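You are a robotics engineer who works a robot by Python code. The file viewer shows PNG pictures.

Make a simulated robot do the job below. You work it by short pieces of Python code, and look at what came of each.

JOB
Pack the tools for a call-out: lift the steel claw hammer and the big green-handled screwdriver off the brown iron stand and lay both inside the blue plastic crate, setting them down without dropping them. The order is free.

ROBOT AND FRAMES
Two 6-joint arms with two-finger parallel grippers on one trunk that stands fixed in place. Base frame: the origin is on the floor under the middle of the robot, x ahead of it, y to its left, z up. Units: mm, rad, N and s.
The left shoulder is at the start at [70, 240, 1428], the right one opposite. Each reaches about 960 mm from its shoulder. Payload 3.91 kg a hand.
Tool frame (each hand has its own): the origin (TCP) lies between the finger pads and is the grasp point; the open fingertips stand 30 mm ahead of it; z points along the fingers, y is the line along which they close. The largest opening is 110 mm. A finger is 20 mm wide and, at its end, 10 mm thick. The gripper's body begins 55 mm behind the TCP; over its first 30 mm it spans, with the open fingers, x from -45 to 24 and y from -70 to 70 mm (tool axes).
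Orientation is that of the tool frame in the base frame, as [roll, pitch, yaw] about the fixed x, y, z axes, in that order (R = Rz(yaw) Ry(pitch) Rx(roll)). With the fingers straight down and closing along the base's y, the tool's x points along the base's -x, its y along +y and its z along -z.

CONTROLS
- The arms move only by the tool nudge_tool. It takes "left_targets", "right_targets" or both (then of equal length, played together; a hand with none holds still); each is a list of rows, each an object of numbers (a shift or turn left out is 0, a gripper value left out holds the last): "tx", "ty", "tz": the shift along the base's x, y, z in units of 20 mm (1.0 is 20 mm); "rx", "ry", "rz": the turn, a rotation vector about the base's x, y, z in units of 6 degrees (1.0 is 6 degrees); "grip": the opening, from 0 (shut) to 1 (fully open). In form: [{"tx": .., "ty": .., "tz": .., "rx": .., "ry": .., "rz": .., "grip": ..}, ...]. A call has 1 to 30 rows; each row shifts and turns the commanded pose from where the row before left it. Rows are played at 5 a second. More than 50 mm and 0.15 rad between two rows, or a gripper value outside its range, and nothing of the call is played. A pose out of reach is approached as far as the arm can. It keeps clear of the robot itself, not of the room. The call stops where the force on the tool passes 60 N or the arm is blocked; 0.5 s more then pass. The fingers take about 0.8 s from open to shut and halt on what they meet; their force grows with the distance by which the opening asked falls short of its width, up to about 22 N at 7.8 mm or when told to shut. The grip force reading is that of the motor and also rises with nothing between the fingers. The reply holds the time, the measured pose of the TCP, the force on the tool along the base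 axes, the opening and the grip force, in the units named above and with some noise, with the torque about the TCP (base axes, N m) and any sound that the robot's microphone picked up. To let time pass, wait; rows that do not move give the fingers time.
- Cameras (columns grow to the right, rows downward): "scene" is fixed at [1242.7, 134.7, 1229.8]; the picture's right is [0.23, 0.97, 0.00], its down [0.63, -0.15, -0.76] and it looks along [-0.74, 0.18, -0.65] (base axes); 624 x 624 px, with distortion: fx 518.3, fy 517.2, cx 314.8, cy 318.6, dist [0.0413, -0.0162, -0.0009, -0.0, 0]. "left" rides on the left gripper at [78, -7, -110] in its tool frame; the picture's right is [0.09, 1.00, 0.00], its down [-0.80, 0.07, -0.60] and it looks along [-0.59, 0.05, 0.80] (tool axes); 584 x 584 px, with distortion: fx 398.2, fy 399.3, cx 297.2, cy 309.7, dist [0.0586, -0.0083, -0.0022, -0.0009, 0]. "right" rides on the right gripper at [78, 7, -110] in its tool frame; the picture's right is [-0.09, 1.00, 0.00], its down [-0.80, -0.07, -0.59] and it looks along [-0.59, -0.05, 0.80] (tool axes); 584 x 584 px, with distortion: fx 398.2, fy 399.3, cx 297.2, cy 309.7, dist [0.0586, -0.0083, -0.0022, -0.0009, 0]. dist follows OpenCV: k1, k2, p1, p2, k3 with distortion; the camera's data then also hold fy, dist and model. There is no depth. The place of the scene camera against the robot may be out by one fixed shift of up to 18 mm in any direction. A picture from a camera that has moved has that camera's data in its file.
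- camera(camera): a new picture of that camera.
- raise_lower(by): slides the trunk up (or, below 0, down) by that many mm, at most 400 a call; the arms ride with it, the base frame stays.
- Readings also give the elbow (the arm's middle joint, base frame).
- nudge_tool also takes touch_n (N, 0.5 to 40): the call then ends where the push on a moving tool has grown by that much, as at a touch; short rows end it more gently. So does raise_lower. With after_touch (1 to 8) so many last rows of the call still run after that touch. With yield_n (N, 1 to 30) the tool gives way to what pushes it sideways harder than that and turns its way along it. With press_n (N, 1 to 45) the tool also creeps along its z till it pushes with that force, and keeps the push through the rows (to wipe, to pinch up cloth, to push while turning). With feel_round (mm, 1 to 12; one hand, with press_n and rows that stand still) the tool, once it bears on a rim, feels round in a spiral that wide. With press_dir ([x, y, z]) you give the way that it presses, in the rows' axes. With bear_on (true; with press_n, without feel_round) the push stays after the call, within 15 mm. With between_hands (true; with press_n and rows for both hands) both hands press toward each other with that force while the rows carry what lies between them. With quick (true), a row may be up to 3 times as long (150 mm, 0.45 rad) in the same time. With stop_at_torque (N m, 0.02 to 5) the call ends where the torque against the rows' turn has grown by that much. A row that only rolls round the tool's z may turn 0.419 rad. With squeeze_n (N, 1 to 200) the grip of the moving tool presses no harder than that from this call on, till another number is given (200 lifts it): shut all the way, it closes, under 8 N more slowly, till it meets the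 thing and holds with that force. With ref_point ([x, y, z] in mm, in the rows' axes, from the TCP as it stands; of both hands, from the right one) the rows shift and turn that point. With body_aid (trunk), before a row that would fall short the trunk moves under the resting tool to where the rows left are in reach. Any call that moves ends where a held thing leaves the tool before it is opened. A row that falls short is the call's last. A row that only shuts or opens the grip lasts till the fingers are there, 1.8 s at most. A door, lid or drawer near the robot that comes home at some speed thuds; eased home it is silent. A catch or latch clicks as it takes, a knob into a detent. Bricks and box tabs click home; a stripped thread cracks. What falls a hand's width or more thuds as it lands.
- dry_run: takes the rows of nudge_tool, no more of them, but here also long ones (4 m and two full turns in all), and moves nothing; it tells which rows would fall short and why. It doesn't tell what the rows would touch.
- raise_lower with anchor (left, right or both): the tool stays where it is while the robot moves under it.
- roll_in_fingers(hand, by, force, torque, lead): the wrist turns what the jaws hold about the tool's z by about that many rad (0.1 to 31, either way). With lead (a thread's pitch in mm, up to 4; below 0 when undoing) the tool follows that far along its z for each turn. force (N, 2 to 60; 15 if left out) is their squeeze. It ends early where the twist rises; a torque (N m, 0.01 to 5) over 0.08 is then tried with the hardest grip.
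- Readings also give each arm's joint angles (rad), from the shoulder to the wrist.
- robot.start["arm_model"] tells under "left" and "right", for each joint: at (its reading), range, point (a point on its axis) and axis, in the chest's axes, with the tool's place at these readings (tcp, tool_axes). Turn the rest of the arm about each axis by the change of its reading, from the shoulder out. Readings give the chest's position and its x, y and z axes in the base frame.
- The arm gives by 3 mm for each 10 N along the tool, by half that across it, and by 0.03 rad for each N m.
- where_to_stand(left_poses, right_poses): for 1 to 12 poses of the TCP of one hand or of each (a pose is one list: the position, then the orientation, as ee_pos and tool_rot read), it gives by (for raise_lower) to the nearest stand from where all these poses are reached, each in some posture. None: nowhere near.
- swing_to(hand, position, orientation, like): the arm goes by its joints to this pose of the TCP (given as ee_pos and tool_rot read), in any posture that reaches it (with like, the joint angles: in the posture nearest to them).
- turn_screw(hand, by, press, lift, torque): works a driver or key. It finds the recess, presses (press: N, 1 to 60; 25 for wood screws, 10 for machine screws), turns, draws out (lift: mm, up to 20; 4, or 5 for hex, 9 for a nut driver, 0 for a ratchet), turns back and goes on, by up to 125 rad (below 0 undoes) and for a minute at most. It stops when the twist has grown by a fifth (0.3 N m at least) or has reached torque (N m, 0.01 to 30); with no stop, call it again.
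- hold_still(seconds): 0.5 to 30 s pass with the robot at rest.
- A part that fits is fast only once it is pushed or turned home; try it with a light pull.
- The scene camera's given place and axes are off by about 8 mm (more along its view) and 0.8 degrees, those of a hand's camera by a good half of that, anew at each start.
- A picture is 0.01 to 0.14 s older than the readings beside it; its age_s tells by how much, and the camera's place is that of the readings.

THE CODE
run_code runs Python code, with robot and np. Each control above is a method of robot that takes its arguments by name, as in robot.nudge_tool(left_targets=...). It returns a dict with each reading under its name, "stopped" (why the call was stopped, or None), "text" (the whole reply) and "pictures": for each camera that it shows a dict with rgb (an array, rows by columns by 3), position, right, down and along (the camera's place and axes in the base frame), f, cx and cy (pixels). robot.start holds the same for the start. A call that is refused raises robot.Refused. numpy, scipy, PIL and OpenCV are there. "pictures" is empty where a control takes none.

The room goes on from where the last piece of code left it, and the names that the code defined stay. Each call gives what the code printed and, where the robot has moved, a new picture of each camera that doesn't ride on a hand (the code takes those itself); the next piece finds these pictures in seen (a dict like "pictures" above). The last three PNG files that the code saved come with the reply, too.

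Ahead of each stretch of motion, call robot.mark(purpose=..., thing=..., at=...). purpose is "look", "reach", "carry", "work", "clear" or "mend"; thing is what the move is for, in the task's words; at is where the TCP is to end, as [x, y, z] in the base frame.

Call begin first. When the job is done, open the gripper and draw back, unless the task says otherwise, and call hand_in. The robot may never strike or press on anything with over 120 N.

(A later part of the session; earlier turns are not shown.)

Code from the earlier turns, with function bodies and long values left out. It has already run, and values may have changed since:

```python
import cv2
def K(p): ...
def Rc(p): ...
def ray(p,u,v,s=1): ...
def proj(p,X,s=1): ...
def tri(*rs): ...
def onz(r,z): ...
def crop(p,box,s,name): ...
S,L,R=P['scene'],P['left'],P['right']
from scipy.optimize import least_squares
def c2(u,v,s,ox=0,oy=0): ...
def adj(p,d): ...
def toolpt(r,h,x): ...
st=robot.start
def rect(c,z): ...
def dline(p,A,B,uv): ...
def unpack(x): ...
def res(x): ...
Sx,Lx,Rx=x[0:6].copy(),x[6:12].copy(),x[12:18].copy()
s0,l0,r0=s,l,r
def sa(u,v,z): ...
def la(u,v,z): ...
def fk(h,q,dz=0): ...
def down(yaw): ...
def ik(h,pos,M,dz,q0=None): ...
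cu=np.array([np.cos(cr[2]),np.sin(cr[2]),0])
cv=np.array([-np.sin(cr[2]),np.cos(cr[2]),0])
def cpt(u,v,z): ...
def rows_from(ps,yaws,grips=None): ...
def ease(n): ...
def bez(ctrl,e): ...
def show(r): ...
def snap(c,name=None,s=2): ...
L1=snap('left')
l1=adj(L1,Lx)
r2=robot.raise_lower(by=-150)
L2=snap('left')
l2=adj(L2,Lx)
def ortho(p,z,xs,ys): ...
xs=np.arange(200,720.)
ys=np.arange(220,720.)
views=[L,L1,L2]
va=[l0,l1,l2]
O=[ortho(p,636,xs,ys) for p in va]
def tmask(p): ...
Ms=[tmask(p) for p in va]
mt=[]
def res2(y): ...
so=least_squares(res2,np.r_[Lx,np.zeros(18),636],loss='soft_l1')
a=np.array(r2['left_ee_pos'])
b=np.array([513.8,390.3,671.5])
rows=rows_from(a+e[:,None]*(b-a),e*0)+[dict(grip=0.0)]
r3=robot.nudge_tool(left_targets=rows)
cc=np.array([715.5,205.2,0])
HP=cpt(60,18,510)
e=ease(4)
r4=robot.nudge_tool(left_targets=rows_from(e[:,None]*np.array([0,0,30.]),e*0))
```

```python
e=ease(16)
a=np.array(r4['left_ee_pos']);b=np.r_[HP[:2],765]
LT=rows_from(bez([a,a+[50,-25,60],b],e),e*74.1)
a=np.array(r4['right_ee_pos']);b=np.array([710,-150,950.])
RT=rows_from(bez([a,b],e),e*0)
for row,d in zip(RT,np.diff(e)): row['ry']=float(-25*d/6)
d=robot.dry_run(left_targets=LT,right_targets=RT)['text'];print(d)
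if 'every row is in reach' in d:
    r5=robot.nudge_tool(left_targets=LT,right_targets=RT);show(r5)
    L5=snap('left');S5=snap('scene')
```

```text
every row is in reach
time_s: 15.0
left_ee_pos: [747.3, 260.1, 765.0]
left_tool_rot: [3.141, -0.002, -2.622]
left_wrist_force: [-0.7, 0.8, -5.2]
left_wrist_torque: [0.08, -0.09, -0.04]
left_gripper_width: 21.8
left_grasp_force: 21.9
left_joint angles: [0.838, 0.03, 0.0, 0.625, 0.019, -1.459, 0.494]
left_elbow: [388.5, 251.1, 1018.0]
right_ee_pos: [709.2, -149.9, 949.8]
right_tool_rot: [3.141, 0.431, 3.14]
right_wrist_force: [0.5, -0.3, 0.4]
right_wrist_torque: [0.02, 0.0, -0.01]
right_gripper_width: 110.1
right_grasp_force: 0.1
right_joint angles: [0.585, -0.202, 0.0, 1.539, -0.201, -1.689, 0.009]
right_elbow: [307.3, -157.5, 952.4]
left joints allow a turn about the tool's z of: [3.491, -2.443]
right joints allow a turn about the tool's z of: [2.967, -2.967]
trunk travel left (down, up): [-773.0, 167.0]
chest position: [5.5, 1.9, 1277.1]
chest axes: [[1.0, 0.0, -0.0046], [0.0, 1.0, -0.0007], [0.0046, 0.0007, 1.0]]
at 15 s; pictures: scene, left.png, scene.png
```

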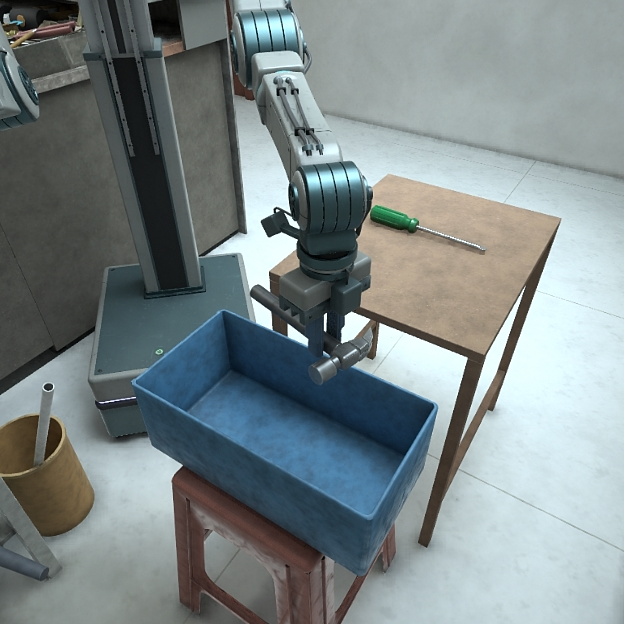

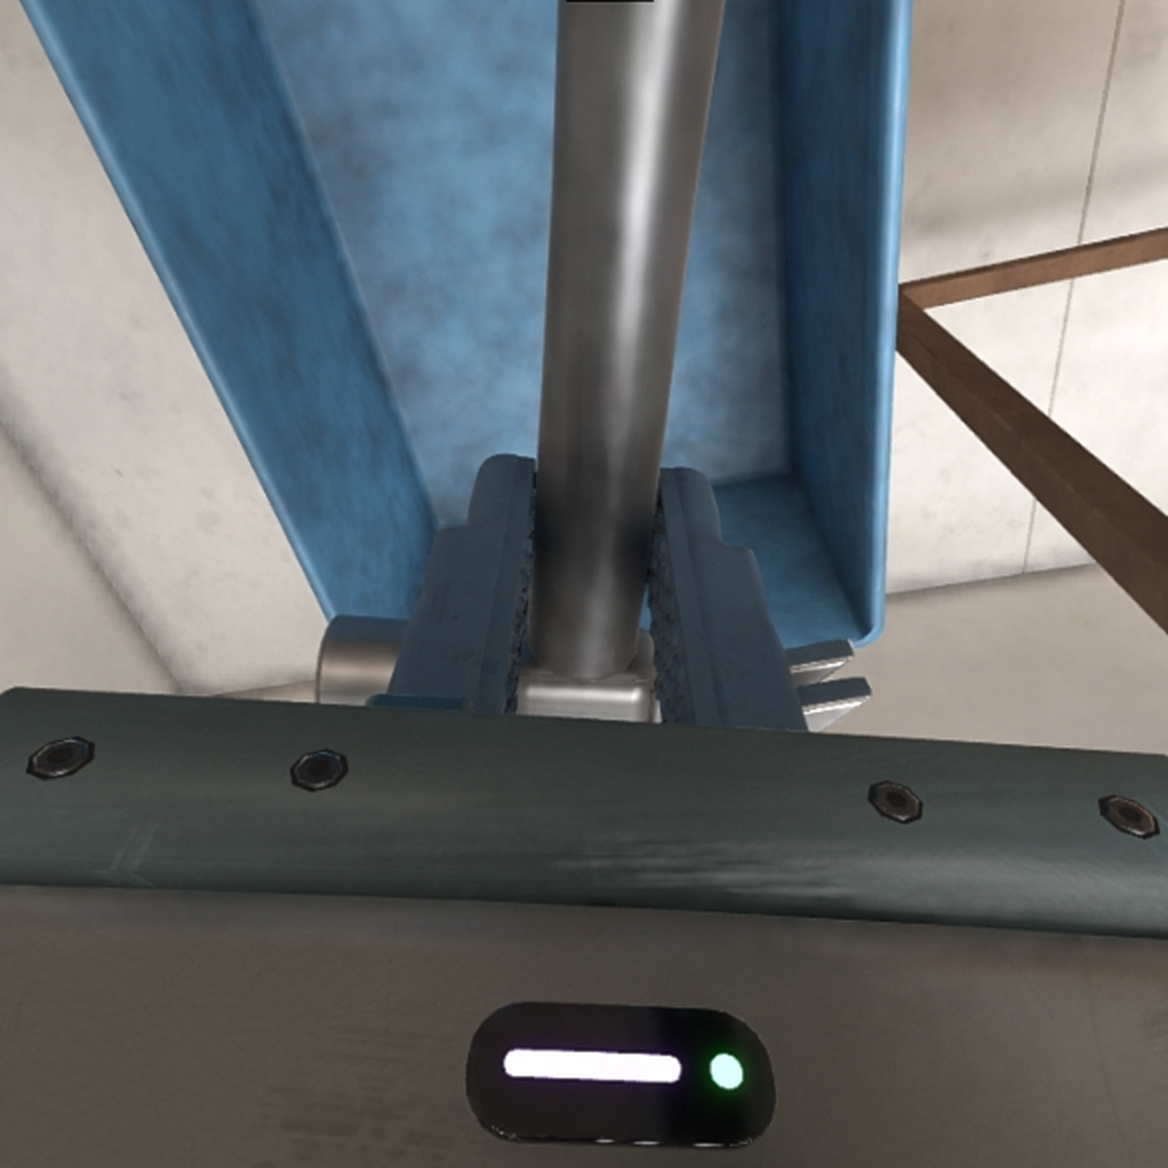

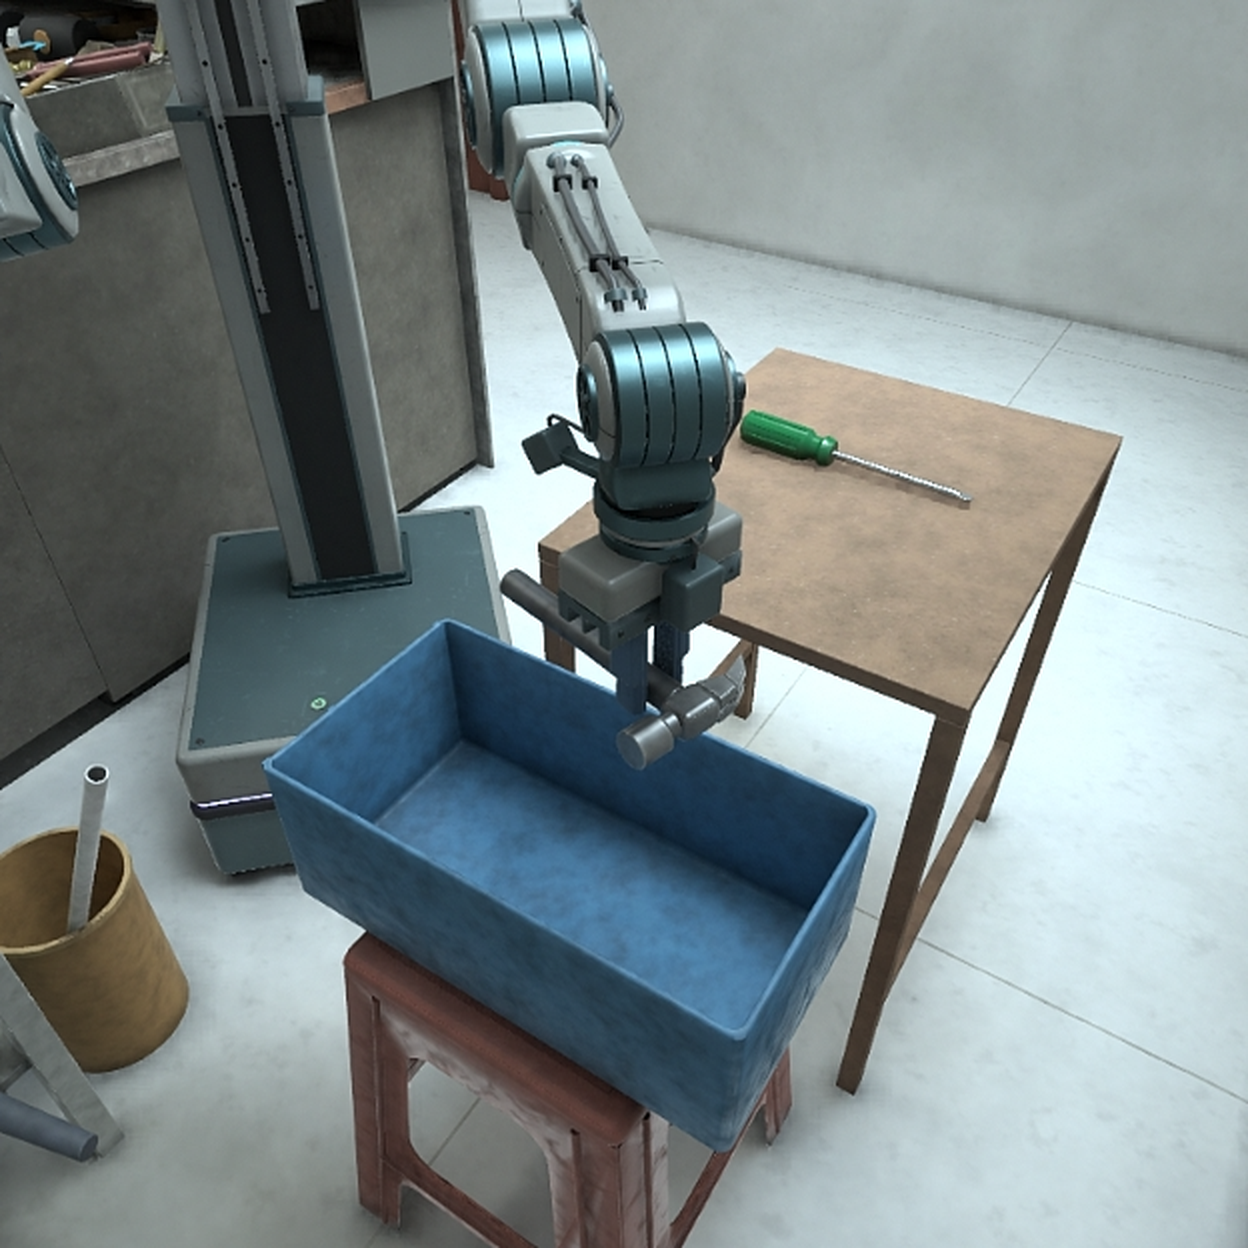

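```python
l5=adj(L5,Lx)
def uvz(X): X=np.array(X);return np.array([(X-cc)@cu,(X-cc)@cv,X[2]])
for q in [(40,5),(335,600),(897,5),(876,600),(820,646)]: print('rim',uvz(onz(ray(l5,*c2(*q,2)),620)))
for z in (470,478,486):
    print(z,[uvz(onz(ray(l5,*c2(*q,2)),z))[:2] for q in [(260,5),(438,522),(778,5),(793,474)]])
for t in [[0,0,0],[152,12,20],[-25,60,20],[-55,-52,20],[24,57,-60],[24,70,-60],[100,20,-110]]: print(t,uvz(toolpt(r5,'left',t)))
xs=np.arange(690,780.);ys=np.arange(130,200.)
for pa,pb in [(r0,l5),(r0,s0)]:
    print(max([(round(np.corrcoef(ortho(pa,z,xs,ys).ravel(),ortho(pb,z,xs,ys).ravel())[0,1],2),z) for z in range(450,510)]))
```

```text
rim [ -35.2 -102.4  620. ]
rim [144.8 -99.4 620. ]
rim [  0.5 104.9 620. ]
rim [182.3 106.7 620. ]
rim [201.4  85.2 620. ]
470 [array([-35.8, -97.5]), array([196.2, -98.2]), array([ -0.7, 102.8]), array([202.4, 103.9])]
478 [array([-35.3, -95. ]), array([192.1, -95.7]), array([ -0.9, 101.4]), array([198.2, 102.5])]
486 [array([-34.9, -92.4]), array([187.9, -93.1]), array([-1.2, 99.9]), array([193.9, 101.1])]
[0, 0, 0] [ 61.3  16.4 765. ]
[152, 12, 20] [-82.3  67.8 745.3]
[-25, 60, 20] [101.1  67.8 745. ]
[-55, -52, 20] [100.7 -48.2 744.9]
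[24, 57, -60] [ 53.2  77.6 825.1]
[24, 70, -60] [ 56.6  90.2 825.1]
[100, 20, -110] [-29.8  61.8 875.2]
(np.float64(0.17), 458)
(np.float64(0.26), 496)
at 15 s; pictures: none, as the robot has not moved
```

```python
r6=robot.raise_lower(by=-236);show(r6)
if r6['stopped'] is None and r6['left_wrist_force'][2]<-3:
    r7=robot.nudge_tool(left_targets=[dict(tz=-.2)]*2+[dict(tz=-.125)]*12,touch_n=3);show(r7)
L7=snap('left');S7=snap('scene')
```

```text
time_s: 18.2
left_ee_pos: [748.1, 260.7, 529.2]
left_tool_rot: [3.141, 0.0, -2.622]
left_wrist_force: [0.9, 0.1, -5.8]
left_wrist_torque: [0.07, -0.1, 0.0]
left_gripper_width: 21.8
left_grasp_force: 22.0
left_joint angles: [0.841, 0.028, 0.0, 0.623, 0.019, -1.459, 0.496]
left_elbow: [385.8, 252.6, 783.4]
right_ee_pos: [709.4, -150.9, 715.9]
right_tool_rot: [3.141, 0.434, 3.14]
right_wrist_force: [-1.1, 0.5, -0.1]
right_wrist_torque: [0.01, -0.02, 0.0]
right_gripper_width: 110.1
right_grasp_force: 0.1
right_joint angles: [0.588, -0.202, 0.0, 1.538, -0.201, -1.689, 0.009]
right_elbow: [309.8, -157.0, 720.2]
trunk travel left (down, up): [-537.0, 403.0]
chest position: [4.8, 0.2, 1040.5]
chest axes: [[1.0, 0.0, -0.0047], [0.0, 1.0, -0.0007], [0.0047, 0.0007, 1.0]]
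time_s: 21.6
left_ee_pos: [746.8, 261.6, 496.5]
left_tool_rot: [3.141, -0.004, -2.622]
left_wrist_force: [0.0, 0.4, -4.2]
left_wrist_torque: [0.05, -0.14, 0.01]
left_gripper_width: 21.8
left_grasp_force: 22.6
left_joint angles: [0.892, 0.028, 0.0, 0.428, 0.019, -1.319, 0.492]
left_elbow: [403.3, 252.6, 799.3]
right_ee_pos: [708.9, -150.1, 714.1]
right_tool_rot: [-3.141, 0.432, 3.14]
right_wrist_force: [0.1, 0.1, 1.0]
right_wrist_torque: [-0.01, -0.04, -0.03]
right_gripper_width: 110.1
right_grasp_force: 0.1
right_joint angles: [0.588, -0.201, 0.0, 1.536, -0.199, -1.688, 0.009]
right_elbow: [309.8, -157.0, 720.2]
left joints allow a turn about the tool's z of: [3.491, -2.443]
trunk travel left (down, up): [-536.0, 404.0]
chest position: [4.5, 0.2, 1040.4]
chest axes: [[1.0, 0.0, -0.0044], [0.0, 1.0, -0.0007], [0.0044, 0.0007, 1.0]]
stopped in row 14 (left hand): the force on the tool changed by as much as was asked; the commanded pose now lies on the row's line, as far along as the tool got
at 22 s; pictures: scene, left.png, scene.png
```

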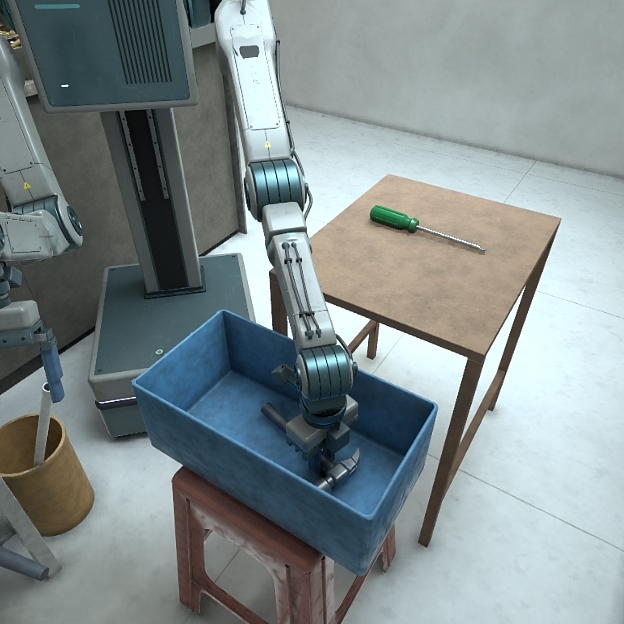

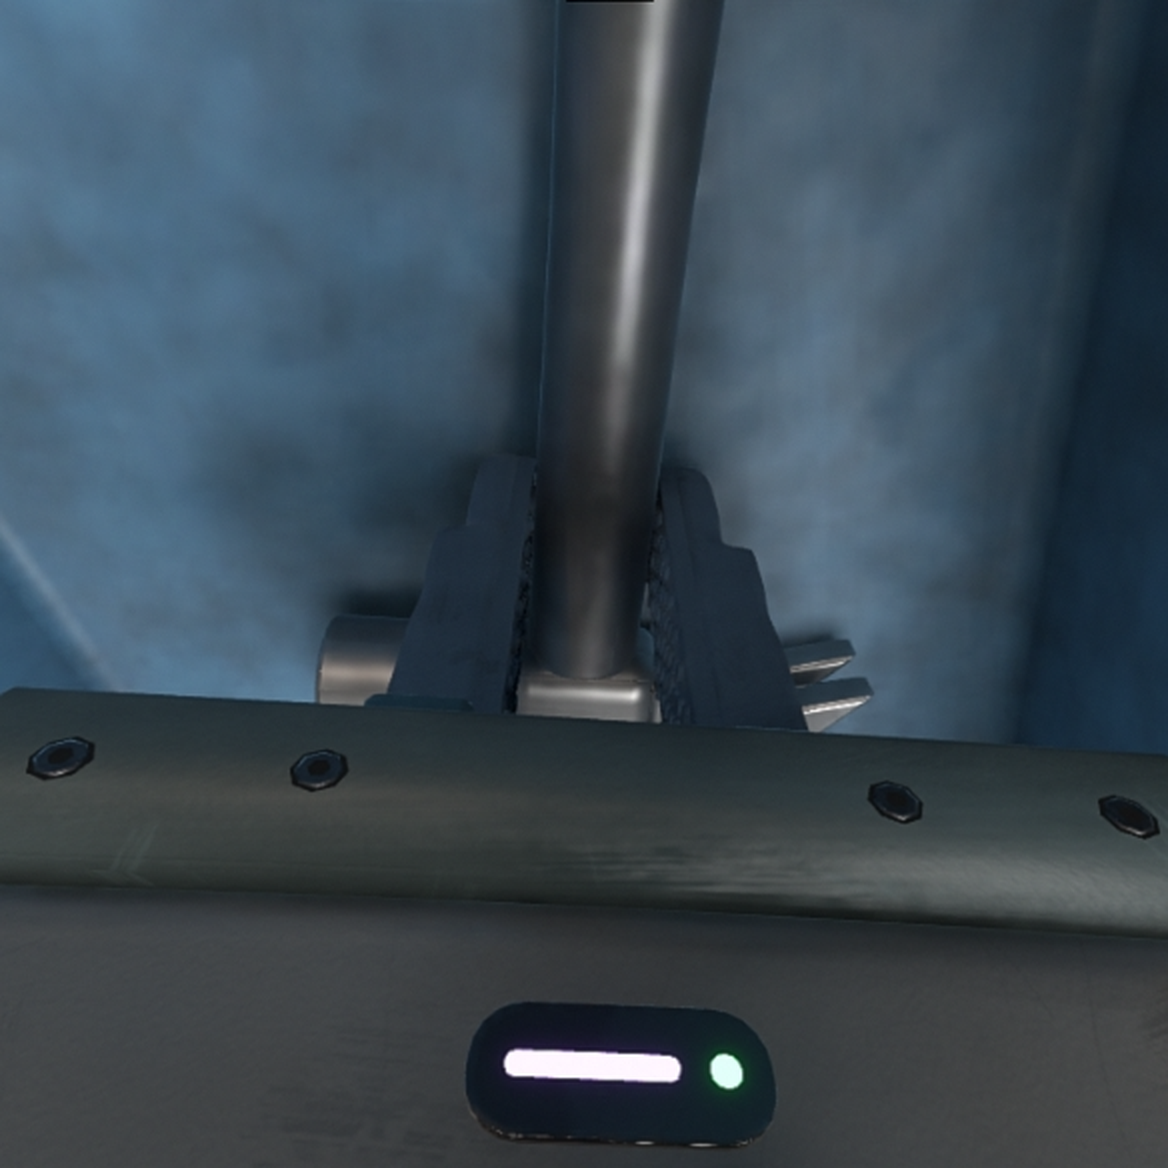

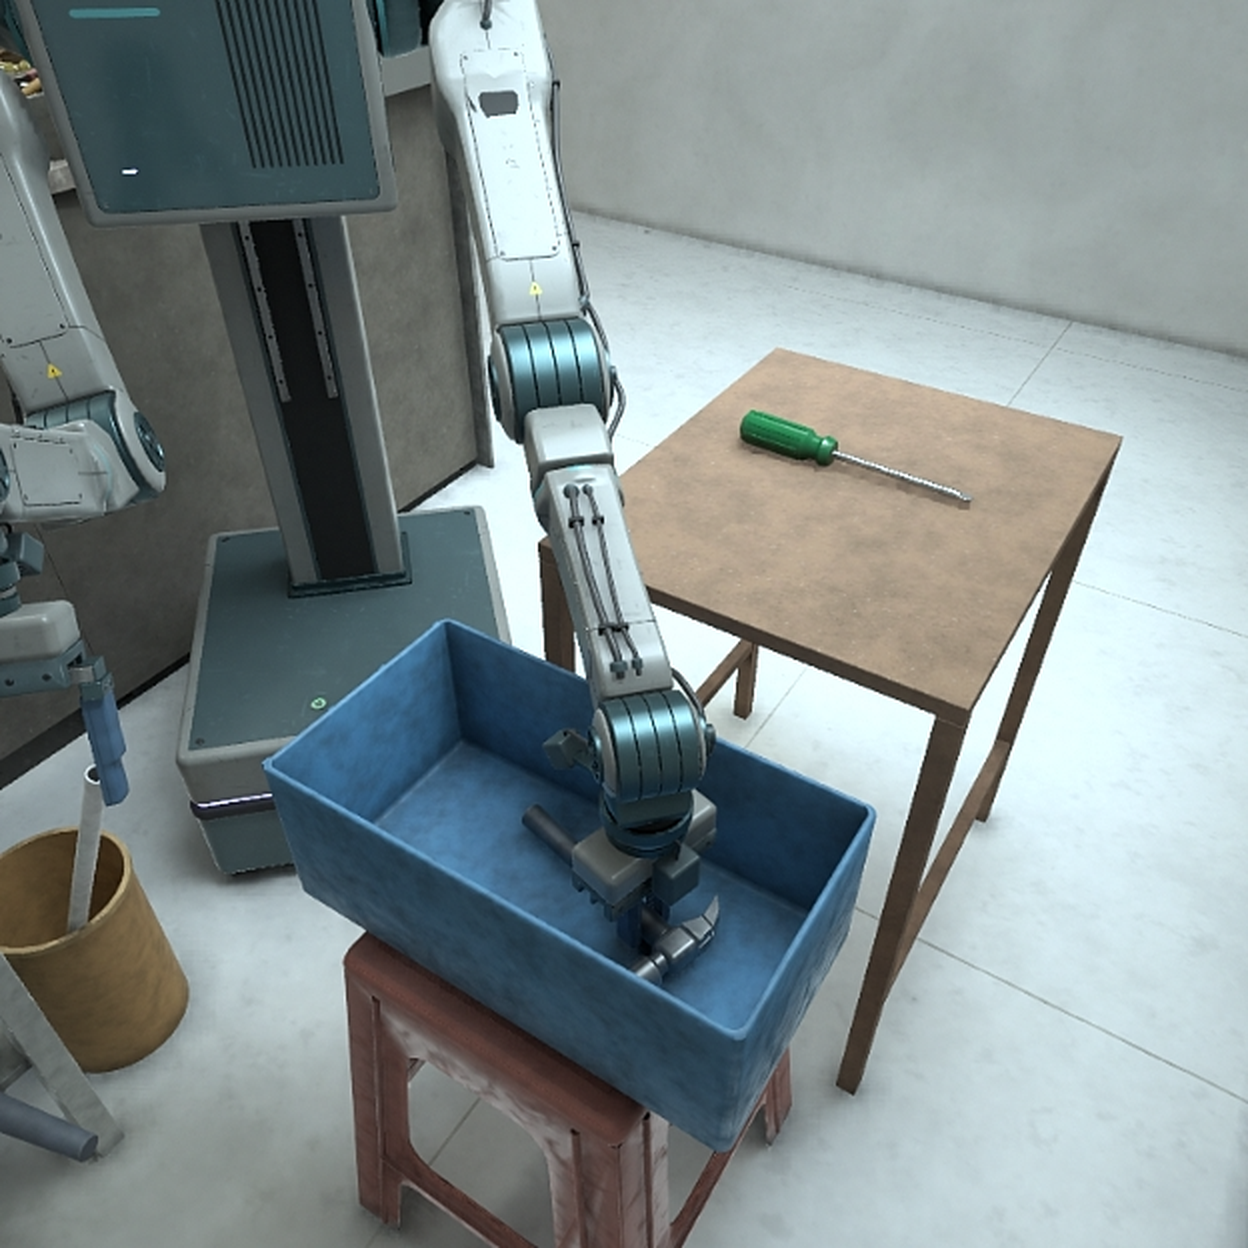

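```python
l7=adj(L7,Lx)
for z in (450,457,463,470):
    print(z,[uvz(onz(ray(l7,*c2(*q,2)),z))[:2] for q in [(3,525),(105,680),(1020,700),(1150,30)]],[uvz(onz(ray(l5,*c2(*q,2)),z))[:2] for q in [(390,385),(788,385)]])
def ortho2(p,z,us,vs):
    U,V=np.meshgrid(us,vs);W=cc+U.ravel()[:,None]*cu+V.ravel()[:,None]*cv+[0,0,z];uv=proj(p,W).astype(np.float32)
    g=np.log(cv2.GaussianBlur(p['rgb'].astype(np.float32).sum(2),(0,0),.7))
    im=cv2.remap(g,uv[:,0].reshape(U.shape),uv[:,1].reshape(U.shape),cv2.INTER_LINEAR,borderMode=cv2.BORDER_REPLICATE)
    return cv2.GaussianBlur(im,(0,0),1.5)-cv2.GaussianBlur(im,(0,0),6)
for z in range(445,485,4):
    c=cv2.matchTemplate(ortho2(l5,z,np.arange(0,70.),np.arange(-75,5.)),ortho2(l7,z,np.arange(0,70.),np.arange(-75,5.))[10:-10,10:-10],cv2.TM_CCOEFF_NORMED)
    print(z,round(float(c.max()),2),np.array(np.unravel_index(c.argmax(),c.shape))-10)
```

```text
450 [array([  52.4, -113.2]), array([  97. , -115.9]), array([146.1, 112.8]), array([  6.3, 112.8])] [array([ 121.5, -105.1]), array([159.8, 106.3])]
457 [array([  49.5, -106.8]), array([  92.1, -109.4]), array([139. , 109.1]), array([  5.4, 109.1])] [array([ 119.3, -102.8]), array([156.9, 105.1])]
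463 [array([  47. , -101.4]), array([  87.9, -103.8]), array([132.9, 105.9]), array([  4.7, 105.9])] [array([ 117.4, -100.9]), array([154.5, 104. ])]
470 [array([ 44.1, -95. ]), array([ 83. , -97.3]), array([125.8, 102.1]), array([  3.9, 102.1])] [array([115.2, -98.6]), array([151.6, 102.8])]
445 0.55 [ 5 -2]
449 0.45 [ 4 -1]
453 0.42 [ 1 -1]
457 0.46 [0 0]
461 0.5 [-1  1]
465 0.55 [-1  1]
469 0.59 [-2  2]
473 0.6 [-3  3]
477 0.57 [-4  4]
481 0.53 [-5  6]
at 22 s; pictures: none, as the robot has not moved
```

```python
robot.mark(purpose='clear',thing='steel claw hammer',at=[747,261,727])
r8=robot.nudge_tool(left_targets=[dict(grip=.6)]);print(r8['left_wrist_force'],r8['left_gripper_width'],r8['stopped'],r8['text'][-200:])
r9=robot.raise_lower(by=230);print(r9['left_ee_pos'],r9['left_wrist_force'],r9['stopped'])
L9=snap('left','left9')
robot.mark(purpose='reach',thing='big green-handled screwdriver',at=[313,522,672])
e=ease(19)
a=np.array(r9['left_ee_pos']);b=np.array([313,522,730.])
LT=rows_from(bez([a,(a+b)/2+[0,0,20],b],e),e*13.8)
d=robot.dry_run(left_targets=LT)['text'];print(d)
if 'every row is in reach' in d and r9['stopped'] is None:
    r10=robot.nudge_tool(left_targets=LT);show(r10)
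    L10=snap('left')
```

```text
[-0.4, 0.8, 0.8] 65.4 None rn about the tool's z of: [3.491, -2.443]
trunk travel left (down, up): [-536.0, 404.0]
chest position: [2.7, 0.8, 1042.1]
chest axes: [[1.0, 0.0, -0.0039], [0.0, 1.0, -0.0004], [0.0039, 0.0004, 1.0]]
[748.1, 260.7, 725.0] [0.6, 0.1, -0.1] None
every row is in reach
time_s: 31.2
left_ee_pos: [314.0, 521.9, 732.2]
left_tool_rot: [-3.14, -0.002, -2.382]
left_wrist_force: [0.1, 0.2, -0.2]
left_wrist_torque: [-0.02, -0.01, -0.01]
left_gripper_width: 65.4
left_grasp_force: 0.1
left_joint angles: [-0.482, 0.963, 0.0, 1.817, 0.88, -1.234, 0.972]
left_elbow: [-22.5, 576.0, 1054.3]
right_ee_pos: [709.3, -150.6, 945.0]
right_tool_rot: [3.141, 0.432, 3.141]
right_wrist_force: [-0.6, -0.3, -0.4]
right_wrist_torque: [0.01, -0.01, -0.02]
right_gripper_width: 110.1
right_grasp_force: 0.0
right_joint angles: [0.59, -0.199, 0.0, 1.531, -0.195, -1.686, 0.01]
right_elbow: [310.8, -159.5, 948.6]
left joints allow a turn about the tool's z of: [3.84, -1.92]
trunk travel left (down, up): [-766.0, 174.0]
chest position: [2.3, 2.7, 1269.8]
chest axes: [[1.0, 0.0, -0.0022], [0.0, 1.0, -0.0017], [0.0022, 0.0017, 1.0]]
at 31 s; pictures: scene, left9.png, left.png
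```

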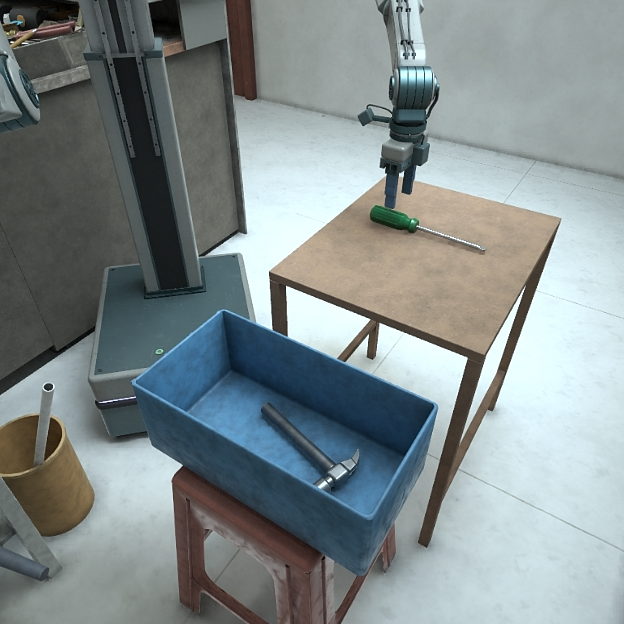

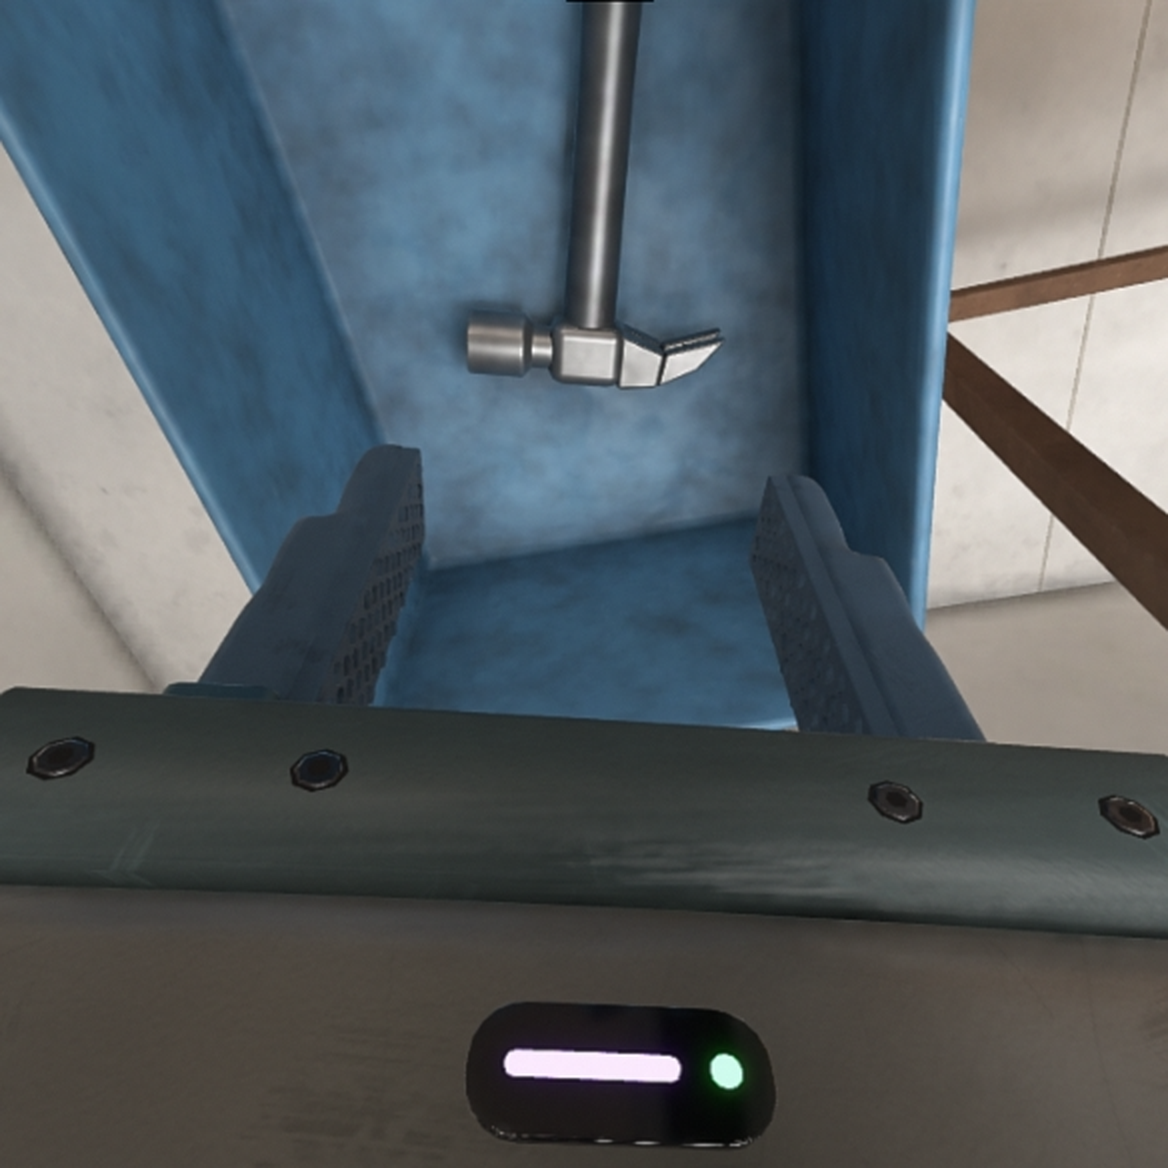

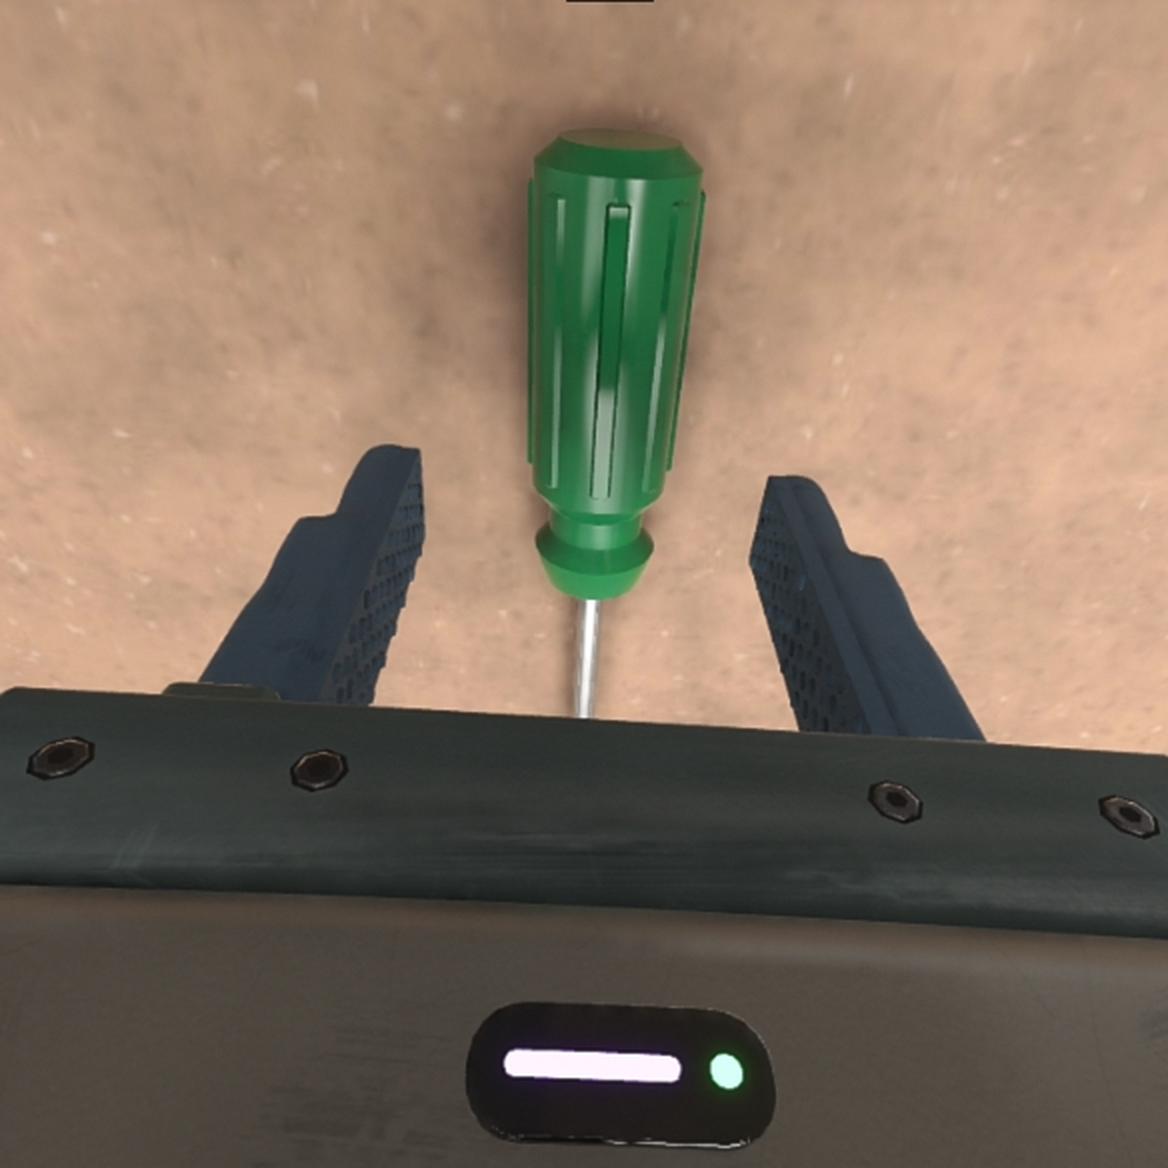

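```python
l10=adj(L10,Lx);l9=adj(L9,Lx)
Q=[onz(ray(l10,*c2(*q,2)),657) for q in [(528,182),(706,192),(528,462),(671,470),(584,712)]]
print(Q);m0=(Q[0]+Q[1])/2;m1=(Q[2]+Q[3])/2;print(m0,m1,np.degrees(np.arctan2(*(Q[4]-m0)[1::-1])),np.linalg.norm(Q[0]-Q[1]))
print([uvz(onz(ray(l9,*c2(*q,2)),478)) for q in [(468,315),(468,372),(582,3),(566,320),(720,335)]])
print(uvz(onz(ray(s0,266,408),476)))
```

```text
[array([290.9, 475.5, 657. ]), array([265. , 500.8, 657. ]), array([333.7, 518.8, 657. ]), array([308.2, 544.3, 657. ]), array([380.2, 591.3, 657. ])]
[277.9 488.2 657. ] [320.9 531.5 657. ] 45.238443433392504 36.24409086644667
[array([ 77.6, -42.1, 478. ]), array([101.2, -48.9, 478. ]), array([-14.3,  25.8, 478. ]), array([ 87.1,  -1. , 478. ]), array([105.5,  64. , 478. ])]
[-82.8  57.3 476. ]
at 31 s; pictures: none, as the robot has not moved
```

```python
a=np.array(r10['left_ee_pos']);b=np.array([311,521.6,672.5]);e=ease(6)
rows=rows_from(a+e[:,None]*(b-a),e*1.4)+[dict(grip=0.0)]
r11=robot.nudge_tool(left_targets=rows);show(r11)
L11=snap('left')
```

```text
time_s: 33.7
left_ee_pos: [309.7, 521.8, 672.8]
left_tool_rot: [3.139, -0.004, -2.356]
left_wrist_force: [-0.8, 0.3, 1.8]
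left_wrist_torque: [0.05, -0.03, 0.0]
left_gripper_width: 33.6
left_grasp_force: 22.2
left_joint angles: [-0.407, 0.789, 0.0, 1.665, 0.764, -1.234, 0.857]
left_elbow: [-26.2, 532.5, 999.6]
right_ee_pos: [709.2, -150.6, 945.1]
right_tool_rot: [3.141, 0.432, 3.141]
right_wrist_force: [0.4, -0.6, 0.3]
right_wrist_torque: [0.01, 0.01, -0.03]
right_gripper_width: 110.1
right_grasp_force: 0.0
right_joint angles: [0.59, -0.199, 0.0, 1.531, -0.197, -1.686, 0.01]
right_elbow: [310.8, -159.5, 948.6]
left joints allow a turn about the tool's z of: [3.84, -2.094]
trunk travel left (down, up): [-766.0, 174.0]
chest position: [2.0, 2.4, 1269.8]
chest axes: [[1.0, 0.0001, -0.002], [-0.0001, 1.0, -0.0014], [0.002, 0.0014, 1.0]]
at 34 s; pictures: scene, left.png
```

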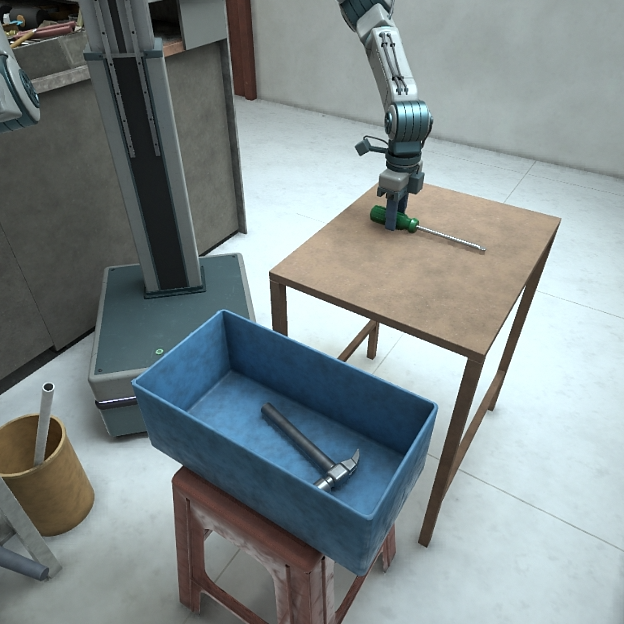

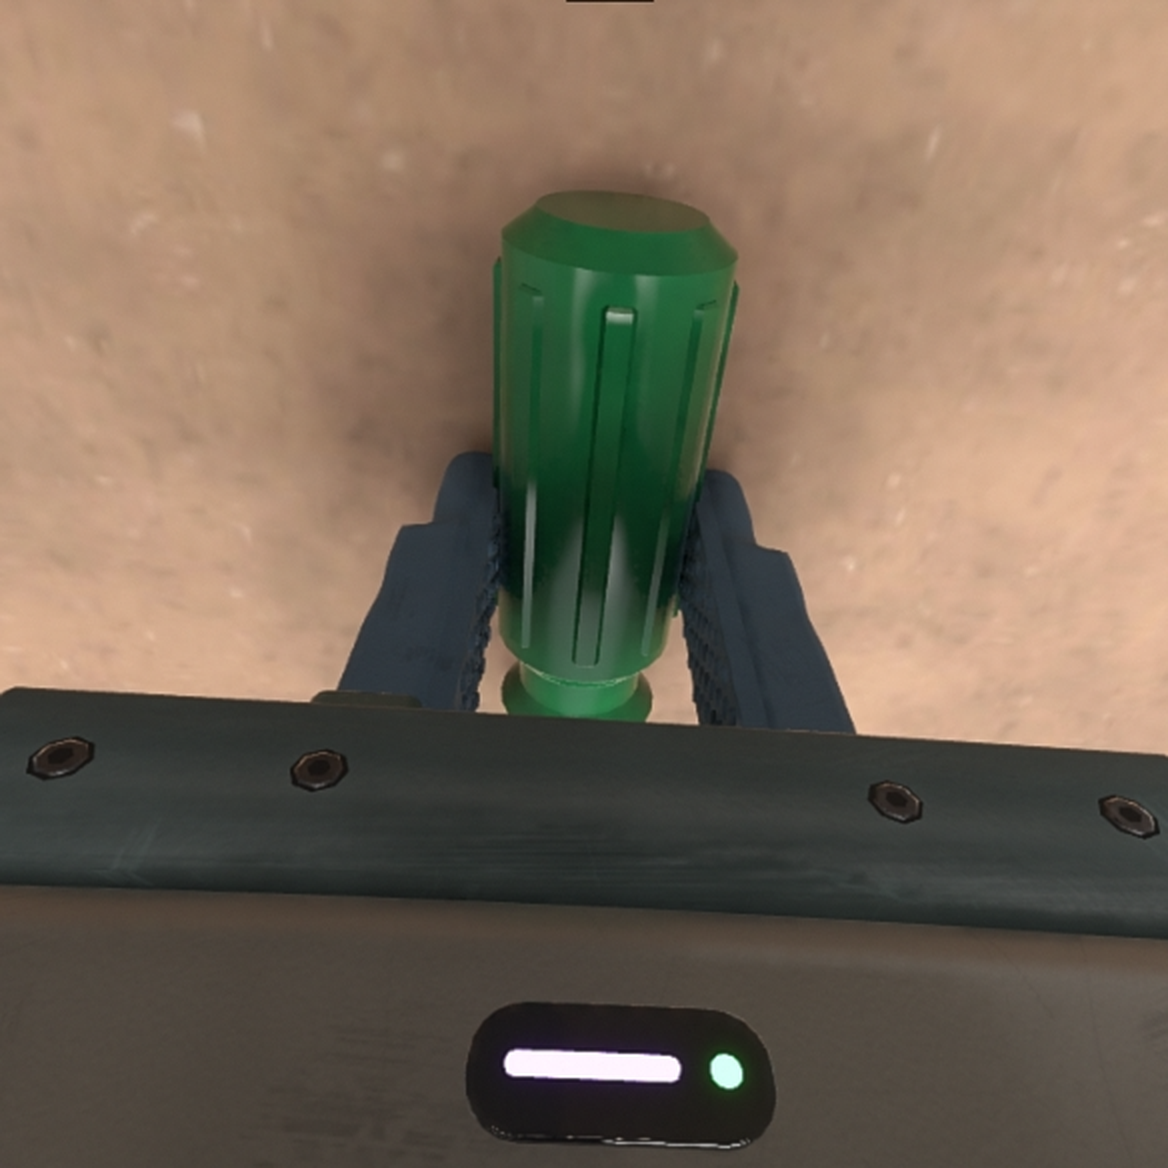

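```python
SP=cpt(-68,-19,498)
robot.mark(purpose='carry',thing='big green-handled screwdriver',at=SP.round().tolist())
e=ease(24)
a=np.array(r11['left_ee_pos']);b=np.r_[SP[:2],712]
LT=rows_from(bez([a,a+[0,0,100],b+[-90,130,20],b],e),e*-16)
d=robot.dry_run(left_targets=LT)['text'];print(d)
if 'every row is in reach' in d:
    r12=robot.nudge_tool(left_targets=LT);show(r12)
    L12=snap('left');S12=snap('scene')
```

```text
every row is in reach
time_s: 38.9
left_ee_pos: [679.3, 143.7, 712.1]
left_tool_rot: [-3.14, 0.004, -2.632]
left_wrist_force: [-0.4, -0.1, -1.8]
left_wrist_torque: [-0.02, 0.0, 0.0]
left_gripper_width: 33.5
left_grasp_force: 22.3
left_joint angles: [0.616, -0.147, 0.0, 0.876, -0.12, -1.491, 0.604]
left_elbow: [317.8, 178.9, 950.7]
right_ee_pos: [710.0, -151.9, 944.1]
right_tool_rot: [3.139, 0.432, 3.141]
right_wrist_force: [-0.1, -0.5, 0.2]
right_wrist_torque: [0.01, 0.0, 0.0]
right_gripper_width: 110.1
right_grasp_force: 0.1
right_joint angles: [0.586, -0.201, 0.0, 1.538, -0.199, -1.689, 0.009]
right_elbow: [309.4, -156.8, 947.9]
left joints allow a turn about the tool's z of: [3.491, -2.269]
trunk travel left (down, up): [-766.0, 174.0]
chest position: [4.2, 0.7, 1270.2]
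chest axes: [[1.0, 0.0, -0.0039], [0.0, 1.0, -0.0001], [0.0039, 0.0001, 1.0]]
at 39 s; pictures: scene, left.png, scene.png
```

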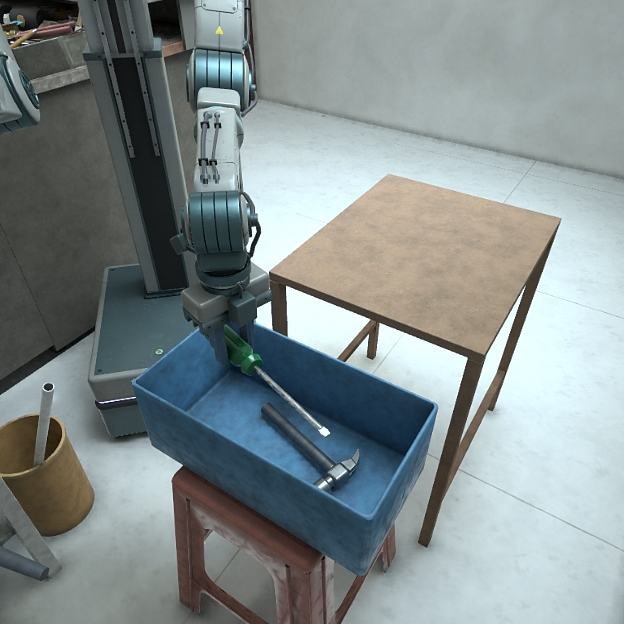

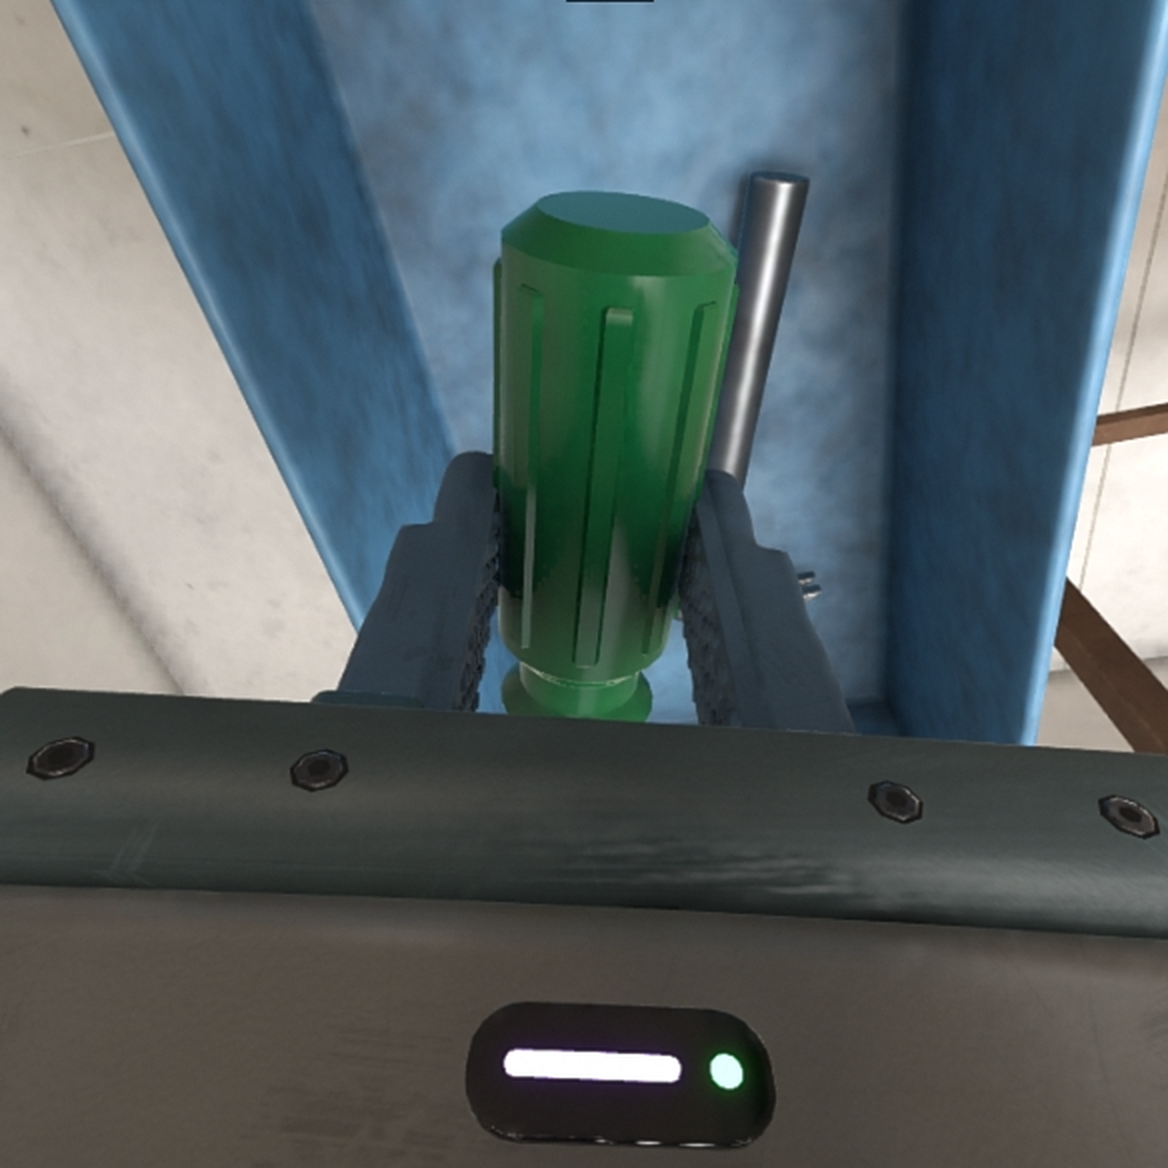

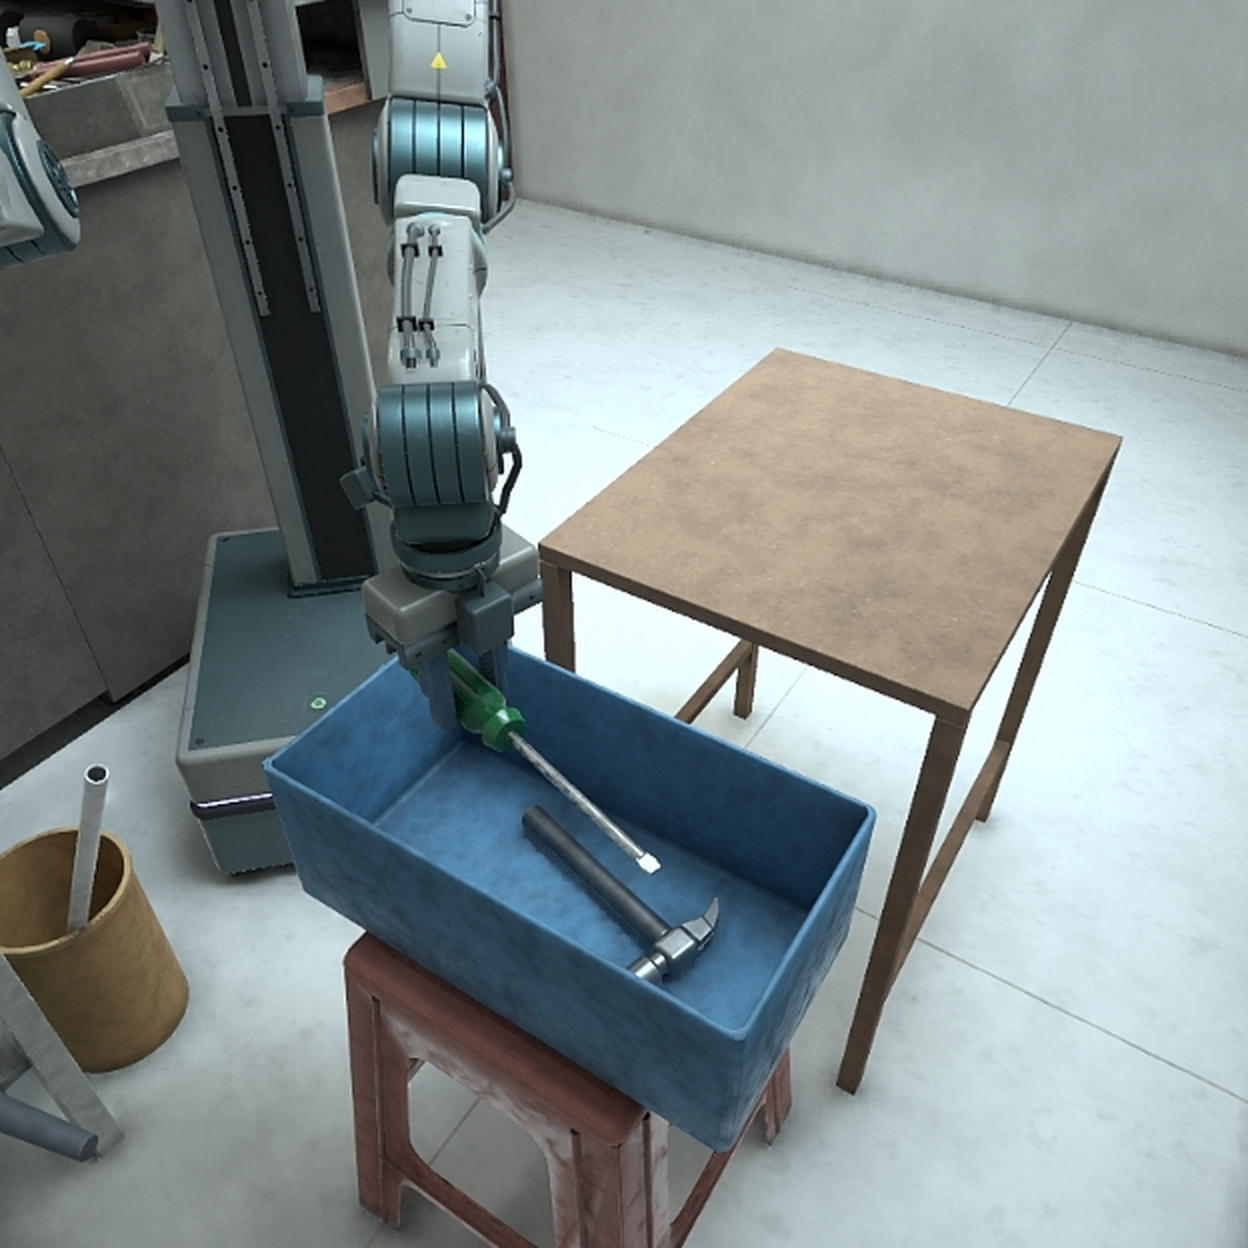

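```python
l12=adj(L12,Lx)
for q in [(80,5),(360,600)]: print('rim inner',uvz(onz(ray(l12,*c2(*q,2)),620)))
for t in [[0,0,0],[-200,0,15],[-24,-57,-60],[-24,-70,-60],[110,-20,-110],[0,42,20]]: print(t,uvz(toolpt(r12,'left',t)))
print('tip seen',uvz(onz(ray(s0,*c2(654,870,2)),697)),'ham end',uvz(onz(ray(l12,*c2(751,177,2)),476)))
```

```text
rim inner [-160.5 -103.   620. ]
rim inner [ -17.8 -102.3  620. ]
[0, 0, 0] [-69.1 -17.9 712.1]
[-200, 0, 15] [123.5 -72.3 697.9]
[-24, -57, -60] [-61.7 -79.2 772.3]
[-24, -70, -60] [-65.2 -91.7 772.3]
[110, -20, -110] [-180.7   -7.   821.7]
[0, 42, 20] [-57.6  22.4 692. ]
tip seen [125.1 -78.3 697. ] ham end [-84.   43.5 476. ]
at 39 s; pictures: none, as the robot has not moved
```

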